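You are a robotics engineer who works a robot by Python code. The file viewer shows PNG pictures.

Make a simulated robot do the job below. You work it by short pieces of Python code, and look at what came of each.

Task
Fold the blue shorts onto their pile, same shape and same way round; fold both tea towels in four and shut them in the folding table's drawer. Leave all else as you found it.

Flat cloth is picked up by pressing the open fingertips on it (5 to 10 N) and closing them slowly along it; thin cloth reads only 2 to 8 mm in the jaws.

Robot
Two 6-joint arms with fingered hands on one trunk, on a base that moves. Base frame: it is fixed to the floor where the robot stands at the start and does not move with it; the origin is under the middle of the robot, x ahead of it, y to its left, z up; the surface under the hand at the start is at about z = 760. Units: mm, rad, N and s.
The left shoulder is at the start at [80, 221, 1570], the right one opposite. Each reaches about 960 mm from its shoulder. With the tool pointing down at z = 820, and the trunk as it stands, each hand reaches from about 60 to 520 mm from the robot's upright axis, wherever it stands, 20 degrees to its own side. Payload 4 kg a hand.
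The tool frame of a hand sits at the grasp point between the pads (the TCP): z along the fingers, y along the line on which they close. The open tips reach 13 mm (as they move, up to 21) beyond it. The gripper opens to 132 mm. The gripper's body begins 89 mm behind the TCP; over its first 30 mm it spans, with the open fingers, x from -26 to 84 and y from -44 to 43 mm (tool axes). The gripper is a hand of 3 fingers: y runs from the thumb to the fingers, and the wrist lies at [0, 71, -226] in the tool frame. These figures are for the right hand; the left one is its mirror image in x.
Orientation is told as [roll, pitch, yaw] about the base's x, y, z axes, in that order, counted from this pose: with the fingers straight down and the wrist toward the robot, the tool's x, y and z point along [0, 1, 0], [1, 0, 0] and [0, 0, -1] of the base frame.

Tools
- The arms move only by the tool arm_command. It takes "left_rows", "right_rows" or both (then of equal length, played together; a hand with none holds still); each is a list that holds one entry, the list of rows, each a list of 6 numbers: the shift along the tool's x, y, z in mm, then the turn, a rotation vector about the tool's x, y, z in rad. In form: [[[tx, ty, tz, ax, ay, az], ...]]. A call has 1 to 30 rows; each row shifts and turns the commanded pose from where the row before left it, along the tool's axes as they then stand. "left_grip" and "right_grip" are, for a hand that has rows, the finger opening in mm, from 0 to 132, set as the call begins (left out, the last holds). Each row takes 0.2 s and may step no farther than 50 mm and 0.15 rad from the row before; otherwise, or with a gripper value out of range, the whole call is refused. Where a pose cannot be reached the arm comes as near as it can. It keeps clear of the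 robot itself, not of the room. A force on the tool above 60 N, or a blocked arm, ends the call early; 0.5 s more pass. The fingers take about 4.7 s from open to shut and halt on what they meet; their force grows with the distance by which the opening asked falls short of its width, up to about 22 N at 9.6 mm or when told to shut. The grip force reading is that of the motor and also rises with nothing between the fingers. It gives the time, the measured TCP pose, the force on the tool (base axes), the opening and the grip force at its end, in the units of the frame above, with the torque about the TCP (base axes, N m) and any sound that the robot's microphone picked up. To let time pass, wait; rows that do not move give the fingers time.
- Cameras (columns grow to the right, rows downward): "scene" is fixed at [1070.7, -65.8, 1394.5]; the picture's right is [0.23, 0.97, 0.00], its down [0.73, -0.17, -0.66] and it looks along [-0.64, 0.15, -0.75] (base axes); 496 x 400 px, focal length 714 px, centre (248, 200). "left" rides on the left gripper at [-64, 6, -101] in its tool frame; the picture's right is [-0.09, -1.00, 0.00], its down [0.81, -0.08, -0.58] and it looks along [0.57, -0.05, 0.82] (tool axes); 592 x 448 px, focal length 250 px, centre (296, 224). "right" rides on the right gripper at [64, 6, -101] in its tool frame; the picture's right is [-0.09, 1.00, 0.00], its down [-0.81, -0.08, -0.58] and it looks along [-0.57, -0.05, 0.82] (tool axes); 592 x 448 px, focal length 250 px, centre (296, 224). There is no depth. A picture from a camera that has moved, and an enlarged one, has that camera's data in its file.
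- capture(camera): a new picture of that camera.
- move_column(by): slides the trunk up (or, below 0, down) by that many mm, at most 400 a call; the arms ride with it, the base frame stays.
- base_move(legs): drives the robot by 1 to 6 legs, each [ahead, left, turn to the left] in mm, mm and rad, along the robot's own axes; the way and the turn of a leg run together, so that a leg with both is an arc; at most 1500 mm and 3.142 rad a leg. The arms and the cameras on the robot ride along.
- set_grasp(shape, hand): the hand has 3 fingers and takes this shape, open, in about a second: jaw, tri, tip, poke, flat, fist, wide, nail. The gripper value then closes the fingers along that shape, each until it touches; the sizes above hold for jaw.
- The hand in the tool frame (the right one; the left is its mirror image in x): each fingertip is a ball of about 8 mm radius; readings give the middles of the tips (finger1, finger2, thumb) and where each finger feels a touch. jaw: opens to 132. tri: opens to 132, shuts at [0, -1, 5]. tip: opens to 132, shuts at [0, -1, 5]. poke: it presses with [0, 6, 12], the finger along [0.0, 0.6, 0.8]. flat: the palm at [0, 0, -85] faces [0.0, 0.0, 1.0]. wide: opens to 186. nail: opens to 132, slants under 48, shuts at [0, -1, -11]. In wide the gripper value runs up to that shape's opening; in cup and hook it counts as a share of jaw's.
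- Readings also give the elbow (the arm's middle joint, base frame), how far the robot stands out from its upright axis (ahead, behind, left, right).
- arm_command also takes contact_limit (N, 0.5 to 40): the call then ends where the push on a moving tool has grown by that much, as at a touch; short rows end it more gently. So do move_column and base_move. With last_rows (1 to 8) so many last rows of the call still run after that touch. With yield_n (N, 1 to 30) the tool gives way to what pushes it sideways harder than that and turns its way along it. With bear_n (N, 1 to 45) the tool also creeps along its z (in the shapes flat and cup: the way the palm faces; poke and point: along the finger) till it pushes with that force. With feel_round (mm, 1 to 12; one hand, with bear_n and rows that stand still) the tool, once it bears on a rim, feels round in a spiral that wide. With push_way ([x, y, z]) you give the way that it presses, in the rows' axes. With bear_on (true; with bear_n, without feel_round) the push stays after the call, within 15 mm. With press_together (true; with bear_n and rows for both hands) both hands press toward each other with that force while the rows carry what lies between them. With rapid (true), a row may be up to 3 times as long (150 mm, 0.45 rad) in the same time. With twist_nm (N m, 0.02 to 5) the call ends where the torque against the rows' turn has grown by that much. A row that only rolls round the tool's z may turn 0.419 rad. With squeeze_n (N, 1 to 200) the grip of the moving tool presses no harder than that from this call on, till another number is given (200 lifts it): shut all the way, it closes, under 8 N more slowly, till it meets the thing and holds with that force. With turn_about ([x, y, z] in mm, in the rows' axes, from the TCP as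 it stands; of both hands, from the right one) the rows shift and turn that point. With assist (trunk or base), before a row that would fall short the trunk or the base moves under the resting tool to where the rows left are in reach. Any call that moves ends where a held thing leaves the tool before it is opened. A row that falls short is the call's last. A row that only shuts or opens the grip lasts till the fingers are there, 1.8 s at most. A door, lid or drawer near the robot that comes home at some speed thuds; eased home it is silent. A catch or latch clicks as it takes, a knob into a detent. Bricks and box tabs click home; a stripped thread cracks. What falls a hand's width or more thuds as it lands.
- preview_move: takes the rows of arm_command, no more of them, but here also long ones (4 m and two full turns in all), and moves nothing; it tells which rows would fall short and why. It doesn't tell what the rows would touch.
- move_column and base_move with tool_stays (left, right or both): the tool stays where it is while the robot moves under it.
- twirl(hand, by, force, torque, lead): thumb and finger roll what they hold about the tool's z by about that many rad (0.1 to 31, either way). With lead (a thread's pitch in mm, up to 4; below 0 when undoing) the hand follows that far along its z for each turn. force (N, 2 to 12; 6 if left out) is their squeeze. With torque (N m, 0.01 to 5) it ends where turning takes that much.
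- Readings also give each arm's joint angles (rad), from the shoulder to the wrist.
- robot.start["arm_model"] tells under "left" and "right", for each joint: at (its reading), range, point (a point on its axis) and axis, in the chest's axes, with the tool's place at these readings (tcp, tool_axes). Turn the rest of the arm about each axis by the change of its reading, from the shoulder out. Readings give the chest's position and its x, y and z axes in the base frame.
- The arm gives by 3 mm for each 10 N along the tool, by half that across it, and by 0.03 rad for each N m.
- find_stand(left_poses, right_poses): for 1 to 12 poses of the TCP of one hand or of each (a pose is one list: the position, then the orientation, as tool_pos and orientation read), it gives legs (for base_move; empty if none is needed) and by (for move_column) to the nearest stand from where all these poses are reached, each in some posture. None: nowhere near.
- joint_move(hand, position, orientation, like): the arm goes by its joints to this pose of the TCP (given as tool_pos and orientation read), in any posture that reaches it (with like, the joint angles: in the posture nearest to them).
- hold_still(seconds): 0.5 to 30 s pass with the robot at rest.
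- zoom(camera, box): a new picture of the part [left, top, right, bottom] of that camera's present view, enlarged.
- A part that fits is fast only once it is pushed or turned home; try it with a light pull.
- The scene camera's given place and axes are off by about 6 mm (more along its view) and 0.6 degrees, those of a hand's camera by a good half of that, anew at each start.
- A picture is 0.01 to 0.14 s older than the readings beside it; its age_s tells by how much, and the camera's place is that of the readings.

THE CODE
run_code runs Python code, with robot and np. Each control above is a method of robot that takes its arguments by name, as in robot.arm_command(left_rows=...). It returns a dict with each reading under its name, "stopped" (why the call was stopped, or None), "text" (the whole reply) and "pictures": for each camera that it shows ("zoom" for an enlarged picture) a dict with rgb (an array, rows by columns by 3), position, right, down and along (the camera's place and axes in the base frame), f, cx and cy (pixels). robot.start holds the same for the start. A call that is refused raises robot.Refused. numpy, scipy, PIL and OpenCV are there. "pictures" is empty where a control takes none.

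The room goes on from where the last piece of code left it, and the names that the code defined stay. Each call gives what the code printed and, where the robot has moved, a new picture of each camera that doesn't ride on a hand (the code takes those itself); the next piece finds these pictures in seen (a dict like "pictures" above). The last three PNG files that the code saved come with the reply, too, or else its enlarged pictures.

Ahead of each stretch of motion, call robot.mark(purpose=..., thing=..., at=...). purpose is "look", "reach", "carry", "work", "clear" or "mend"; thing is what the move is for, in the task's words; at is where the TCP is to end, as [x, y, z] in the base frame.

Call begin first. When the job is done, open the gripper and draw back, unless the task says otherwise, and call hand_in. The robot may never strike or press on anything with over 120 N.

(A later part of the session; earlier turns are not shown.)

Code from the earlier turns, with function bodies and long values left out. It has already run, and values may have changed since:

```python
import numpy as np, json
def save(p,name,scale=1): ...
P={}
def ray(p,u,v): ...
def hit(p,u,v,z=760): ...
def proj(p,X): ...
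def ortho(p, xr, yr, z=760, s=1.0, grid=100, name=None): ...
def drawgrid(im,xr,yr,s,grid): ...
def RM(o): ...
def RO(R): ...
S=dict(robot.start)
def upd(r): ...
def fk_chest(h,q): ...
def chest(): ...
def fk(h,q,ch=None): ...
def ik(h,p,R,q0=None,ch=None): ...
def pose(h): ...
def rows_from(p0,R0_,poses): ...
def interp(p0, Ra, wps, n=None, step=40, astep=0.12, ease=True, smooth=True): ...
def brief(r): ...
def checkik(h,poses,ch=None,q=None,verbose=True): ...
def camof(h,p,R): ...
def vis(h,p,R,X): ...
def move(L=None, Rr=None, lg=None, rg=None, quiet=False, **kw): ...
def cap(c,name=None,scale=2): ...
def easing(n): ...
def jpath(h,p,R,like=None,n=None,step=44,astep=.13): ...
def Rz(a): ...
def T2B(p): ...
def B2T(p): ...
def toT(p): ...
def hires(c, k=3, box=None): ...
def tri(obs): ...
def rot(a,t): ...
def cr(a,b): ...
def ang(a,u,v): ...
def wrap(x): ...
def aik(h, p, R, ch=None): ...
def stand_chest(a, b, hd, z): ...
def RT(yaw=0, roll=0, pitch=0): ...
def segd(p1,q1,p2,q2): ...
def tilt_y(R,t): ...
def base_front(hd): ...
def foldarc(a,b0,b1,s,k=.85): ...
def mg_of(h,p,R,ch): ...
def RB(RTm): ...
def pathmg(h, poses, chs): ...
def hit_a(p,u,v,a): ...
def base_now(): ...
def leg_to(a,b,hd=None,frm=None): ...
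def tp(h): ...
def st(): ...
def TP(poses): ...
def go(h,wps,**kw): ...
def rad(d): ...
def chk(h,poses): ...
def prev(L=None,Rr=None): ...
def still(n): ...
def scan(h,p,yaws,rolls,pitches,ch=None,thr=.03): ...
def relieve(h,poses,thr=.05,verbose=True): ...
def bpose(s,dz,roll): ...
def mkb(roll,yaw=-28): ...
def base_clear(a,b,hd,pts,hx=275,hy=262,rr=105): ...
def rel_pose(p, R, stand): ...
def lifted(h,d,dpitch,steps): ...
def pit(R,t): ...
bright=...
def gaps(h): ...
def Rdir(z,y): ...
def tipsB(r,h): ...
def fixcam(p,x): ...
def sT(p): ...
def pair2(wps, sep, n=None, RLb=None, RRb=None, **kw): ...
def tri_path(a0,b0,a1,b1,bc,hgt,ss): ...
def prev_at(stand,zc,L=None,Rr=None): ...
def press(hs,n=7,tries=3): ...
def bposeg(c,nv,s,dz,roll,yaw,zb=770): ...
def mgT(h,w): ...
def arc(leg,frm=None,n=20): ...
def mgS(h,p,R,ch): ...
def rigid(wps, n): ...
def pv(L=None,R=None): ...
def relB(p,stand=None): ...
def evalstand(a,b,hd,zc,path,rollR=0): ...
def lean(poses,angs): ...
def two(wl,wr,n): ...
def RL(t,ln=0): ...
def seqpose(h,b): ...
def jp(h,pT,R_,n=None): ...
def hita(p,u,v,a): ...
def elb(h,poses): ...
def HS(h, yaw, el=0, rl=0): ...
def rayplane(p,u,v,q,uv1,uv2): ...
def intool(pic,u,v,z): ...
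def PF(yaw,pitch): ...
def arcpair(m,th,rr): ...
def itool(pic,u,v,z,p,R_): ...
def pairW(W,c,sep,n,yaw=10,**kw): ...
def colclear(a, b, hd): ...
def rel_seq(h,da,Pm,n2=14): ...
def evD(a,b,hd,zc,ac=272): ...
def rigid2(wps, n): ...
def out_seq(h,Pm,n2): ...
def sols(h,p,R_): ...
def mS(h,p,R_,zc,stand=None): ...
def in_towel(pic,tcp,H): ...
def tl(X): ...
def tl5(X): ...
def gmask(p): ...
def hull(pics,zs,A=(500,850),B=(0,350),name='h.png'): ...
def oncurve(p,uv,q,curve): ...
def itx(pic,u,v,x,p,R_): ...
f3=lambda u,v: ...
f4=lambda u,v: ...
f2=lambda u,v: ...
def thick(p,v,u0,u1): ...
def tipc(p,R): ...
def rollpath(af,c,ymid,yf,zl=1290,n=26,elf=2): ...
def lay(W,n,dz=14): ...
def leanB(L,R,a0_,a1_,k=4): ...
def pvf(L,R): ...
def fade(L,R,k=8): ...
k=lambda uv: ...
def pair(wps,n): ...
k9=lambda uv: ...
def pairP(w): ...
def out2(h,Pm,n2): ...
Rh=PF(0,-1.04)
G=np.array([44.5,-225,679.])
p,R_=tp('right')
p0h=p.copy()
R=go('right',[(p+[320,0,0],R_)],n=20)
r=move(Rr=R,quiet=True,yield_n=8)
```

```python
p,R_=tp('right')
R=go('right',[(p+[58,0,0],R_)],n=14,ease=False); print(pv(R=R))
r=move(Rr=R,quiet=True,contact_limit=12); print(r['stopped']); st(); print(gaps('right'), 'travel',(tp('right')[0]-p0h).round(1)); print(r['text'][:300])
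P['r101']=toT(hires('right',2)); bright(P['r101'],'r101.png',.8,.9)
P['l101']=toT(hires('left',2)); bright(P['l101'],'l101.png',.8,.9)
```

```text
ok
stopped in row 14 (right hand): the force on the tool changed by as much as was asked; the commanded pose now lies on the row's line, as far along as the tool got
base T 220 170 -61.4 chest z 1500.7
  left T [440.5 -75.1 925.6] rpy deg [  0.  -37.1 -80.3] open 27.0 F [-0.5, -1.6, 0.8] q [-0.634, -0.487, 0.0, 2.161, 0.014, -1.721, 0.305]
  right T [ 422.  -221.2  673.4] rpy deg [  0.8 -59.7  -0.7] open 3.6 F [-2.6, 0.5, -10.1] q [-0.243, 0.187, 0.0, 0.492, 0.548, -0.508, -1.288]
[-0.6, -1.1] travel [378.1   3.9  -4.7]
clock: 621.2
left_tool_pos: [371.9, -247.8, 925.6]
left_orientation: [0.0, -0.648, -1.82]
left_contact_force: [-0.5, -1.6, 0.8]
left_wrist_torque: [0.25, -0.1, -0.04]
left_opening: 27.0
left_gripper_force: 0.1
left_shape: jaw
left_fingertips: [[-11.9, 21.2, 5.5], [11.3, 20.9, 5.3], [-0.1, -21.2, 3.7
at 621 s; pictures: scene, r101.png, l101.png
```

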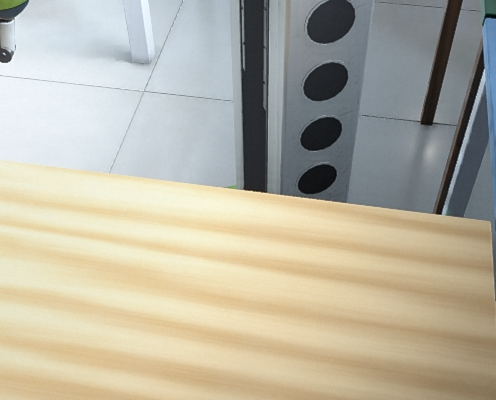

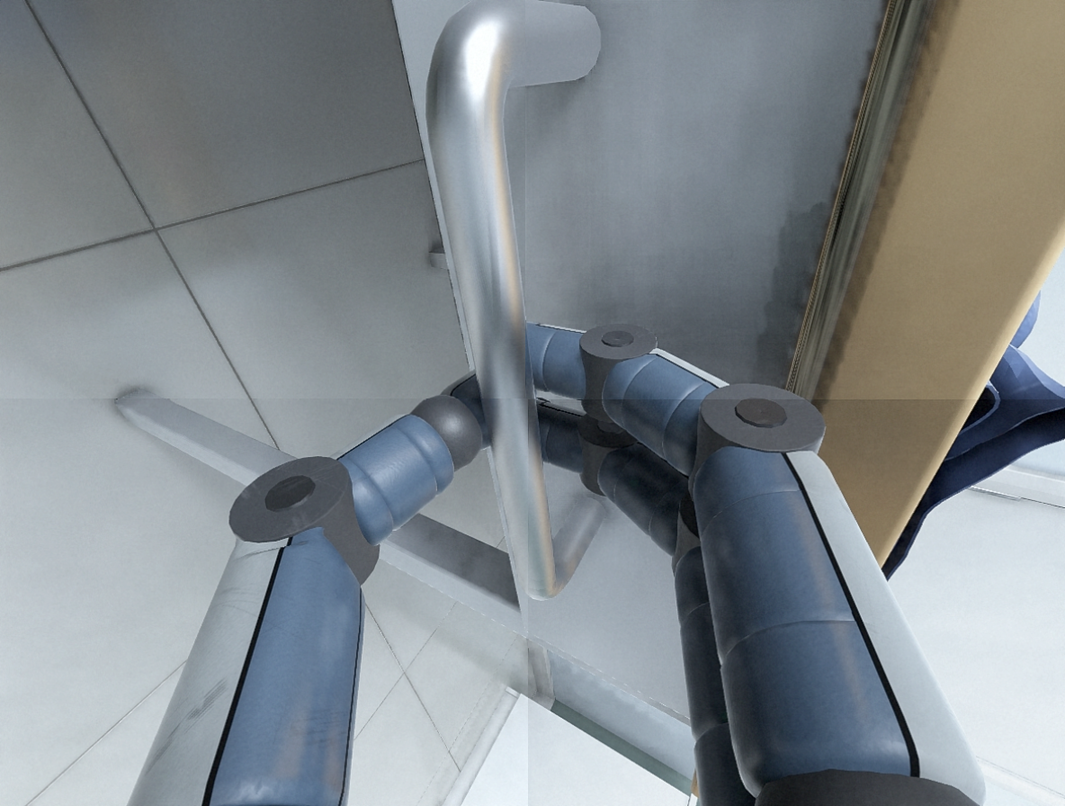

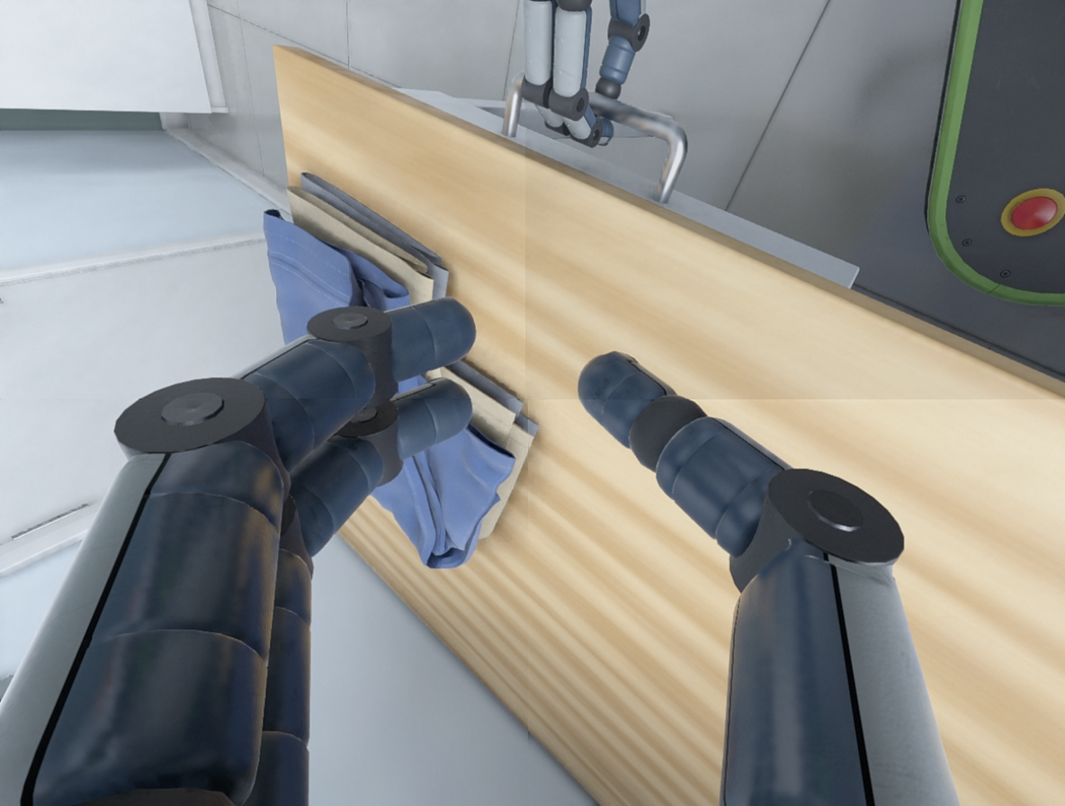

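```python
print([l for l in r['text'].split('\n') if 'ound' in l or 'click' in l or 'thud' in l])
for uv in[(470,150),(497,300),(527,500)]: print(hit(P['r101'],*k9(uv),678).round(1), rayplane(P['r101'],*k9(uv),P['l101'],k9((600,103)),k9((665,124))).round(1))
for uv in[(500,150),(517,300),(540,500)]: print('r100',hit(P['r100'],*k9(uv),678).round(1))
print('panel bottom corner',hit(P['l101'],*k9((858,266)),629).round(1),'before',hit(P['l100'],*k9((910,196)),629).round(1),'top corner before',hit(P['l100'],*k9((905,219)),733).round(1))
print('table edge',[hit(P['l101'],*k9(uv),760).round(1) for uv in[(275,47),(600,180),(1060,392)]])
z=toT(hires('right',2,box=[400,0,592,240])); bright(z,'z1.png',.6,1)
```

```text
['heard: thud']
[ 405.8 -165.7  678. ] [ 401.2 -165.2  681.6]
[ 406.9 -192.7  678. ] [ 402.  -190.3  681.7]
[ 406.5 -250.9  678. ] [ 404.  -247.6  679.9]
r100 [ 358.5 -169.2  678. ]
r100 [ 357.9 -200.5  678. ]
r100 [ 356.6 -268.1  678. ]
panel bottom corner [444.3 -17.6 629. ] before [396.7 -17.1 629. ] top corner before [396.6 -16.7 733. ]
table edge [array([ 436.5, -486.2,  760. ]), array([ 428.3, -159.1,  760. ]), array([430.6,  65.9, 760. ])]
at 621 s; pictures: z1.png
```

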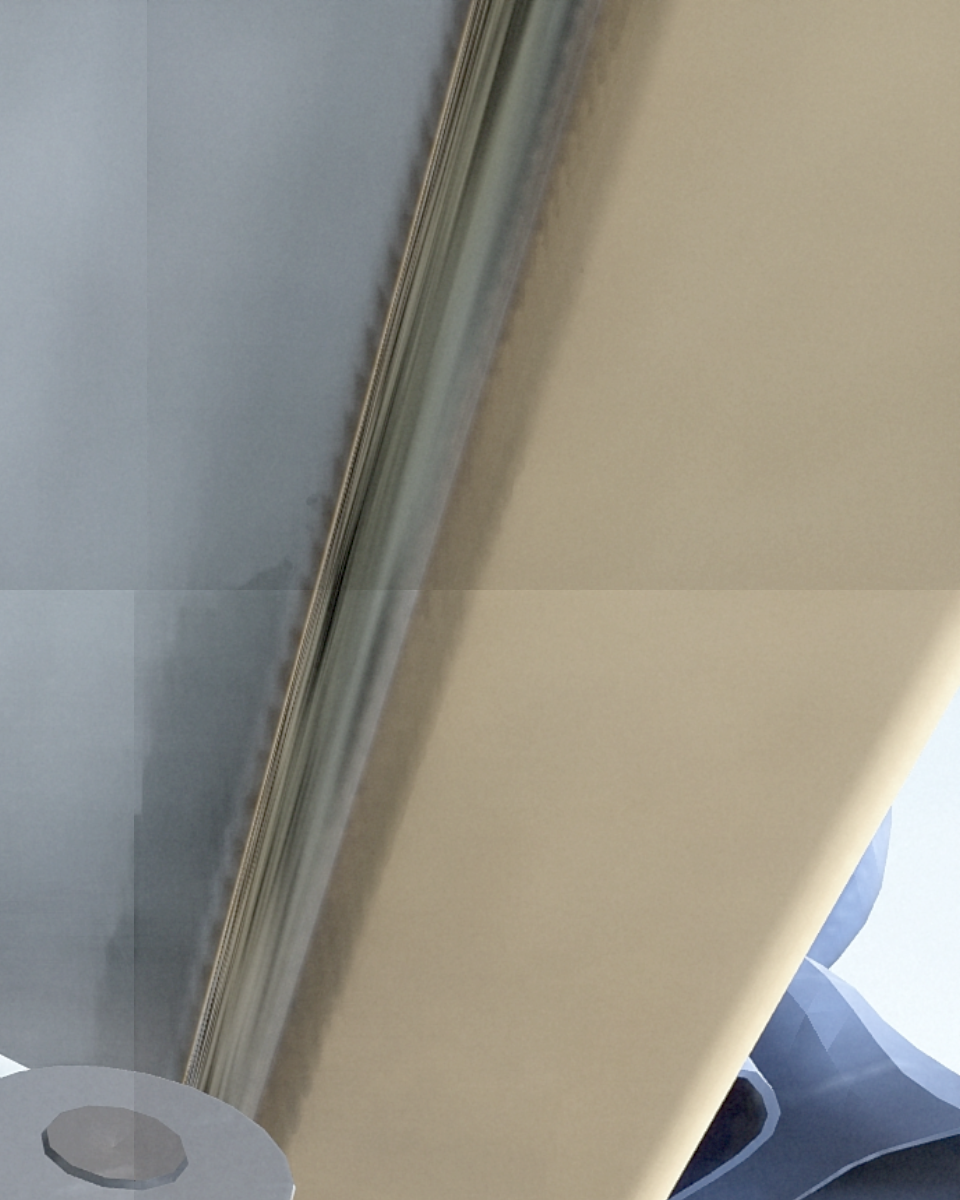

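```python
p,R_=tp('right'); q=p-R_[:,2]*4-R_[:,1]*3
R=TP(interp(p,R_,[(q,R_)],n=2)+[(q,R_)]*4+interp(q,R_,[(q-R_[:,2]*40,R_),(np.array([335,-235,790.]),PF(rad(-15),-.95)),(np.array([320,-240,880.]),PF(rad(-30),-.85))],n=11))
chk('right',R); t_=pv(R=R); print(t_)
if t_=='ok':
    robot.mark(purpose='clear',thing='drawer handle',at=R[-1][0].tolist())
    r=move(Rr=R,rg=27,quiet=True); print(r['stopped']); st()
    P['r102']=toT(hires('right',2)); bright(P['r102'],'r102.png',.8,.9)
    P['l102']=toT(hires('left',2)); bright(P['l102'],'l102.png',.8,.9)
    print('panel bottom corner',hit(P['l102'],*k9((858,266)),629).round(1))
```

```text
right 17 rows, min margin 0.3 max joint step 0.19
ok
None
base T 220 170 -61.4 chest z 1500.7
  left T [439.8 -74.2 925.8] rpy deg [  0.1 -37.2 -80.3] open 27.0 F [-0.2, -1.6, 1.0] q [-0.63, -0.485, 0.0, 2.159, 0.014, -1.721, 0.304]
  right T [ 318.9 -239.1  882.1] rpy deg [ -0.5 -48.4 -29.6] open 27.0 F [-1.5, 0.9, -0.7] q [-0.218, -0.403, 0.0, 1.922, 0.044, -1.379, -0.337]
panel bottom corner [443.9 -17.  629. ]
at 625 s; pictures: scene, r102.png, l102.png
```

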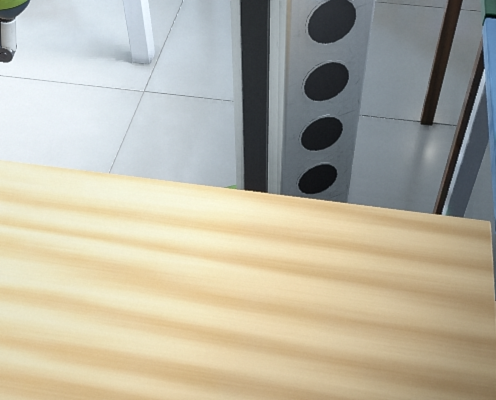

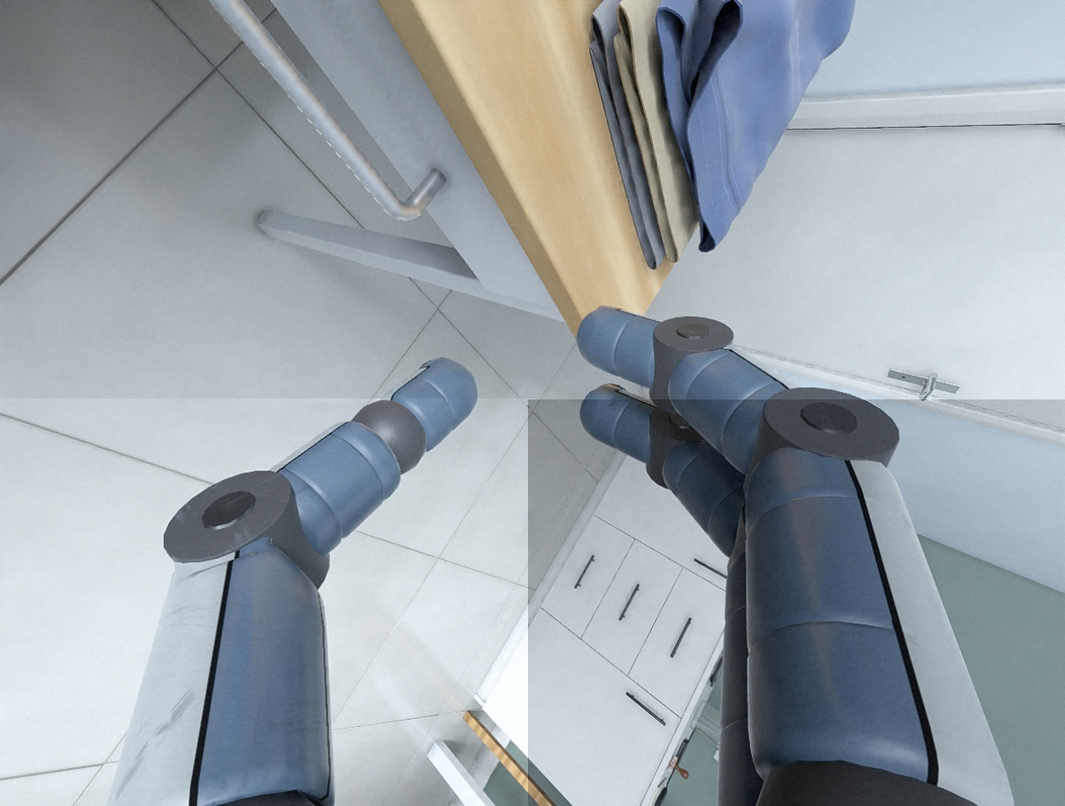

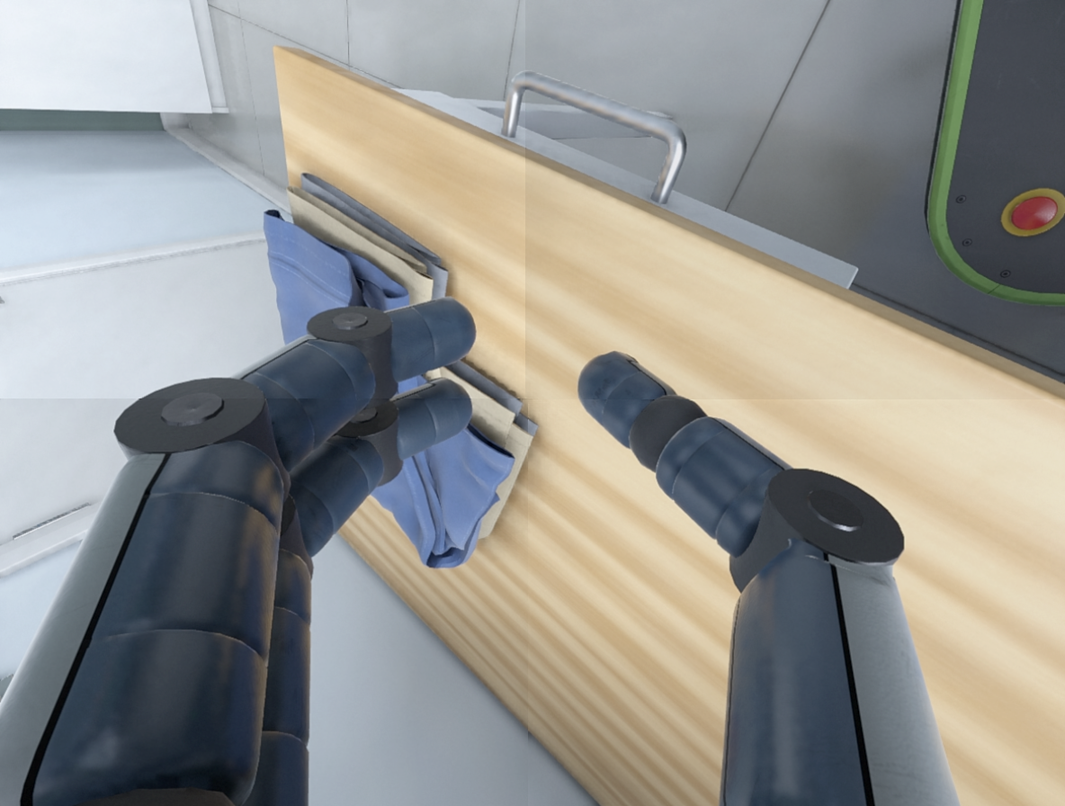

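```python
z8=P['z98']; k11=lambda uv:(uv[0]/1.1,uv[1]/1.1)
print('tip',tri([(z8,*k11((562,552))),(P['r100'],*k9((1039,328))),(P['l97'],*k9((436,563))),(P['r102'],*k9((740,2)))]))
print('tip',tri([(z8,*k11((562,552))),(P['l97'],*k9((436,563)))]))
print('kink',tri([(z8,*k11((472,510))),(P['r100'],*k9((960,275))),(P['l97'],*k9((467,578)))]))
print('lower corner',tri([(z8,*k11((442,536))),(P['r100'],*k9((948,316))),(P['l97'],*k9((472,532)))]))
print('slope foot',tri([(z8,*k11((392,730))),(P['r102'],*k9((690,130))),(P['l97'],*k9((413,497)))]))
z=toT(hires('right',2,box=[310,0,490,150])); bright(z,'z1.png',.7,1.2)
```

```text
tip (array([ 558.9112244 , -276.21647188,  834.52740222]), [0.8, 0.4, 1.1, 0.8])
tip (array([ 560.49429977, -276.63703362,  834.61850732]), [0.7, 0.7])
kink (array([ 603.58029554, -270.21429612,  808.83762061]), [1.7, 1.3, 0.6])
lower corner (array([ 556.97080699, -272.77322271,  800.48274492]), [1.2, 1.7, 0.6])
slope foot (array([ 553.93597546, -334.51672212,  803.25718718]), [0.8, 4.9, 5.3])
at 625 s; pictures: z1.png
```

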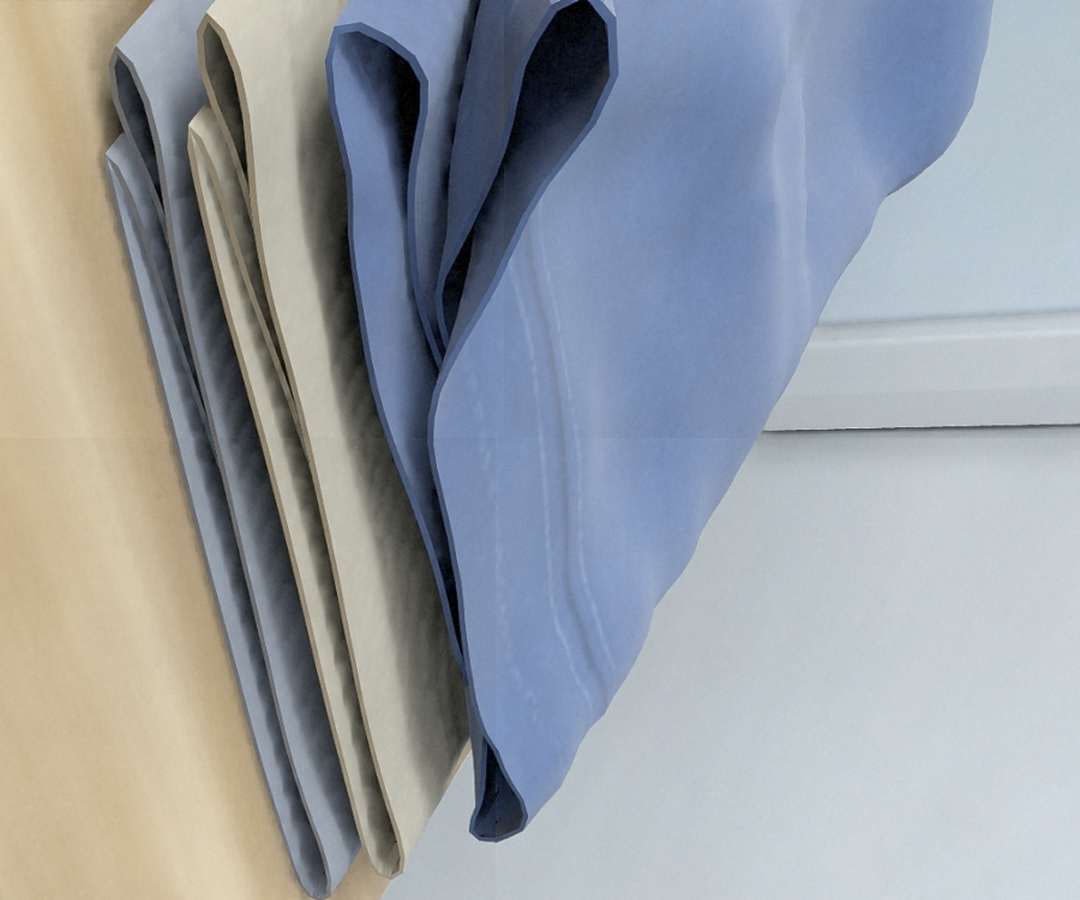

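Request:
hand_in()

```text
Handed in.
```

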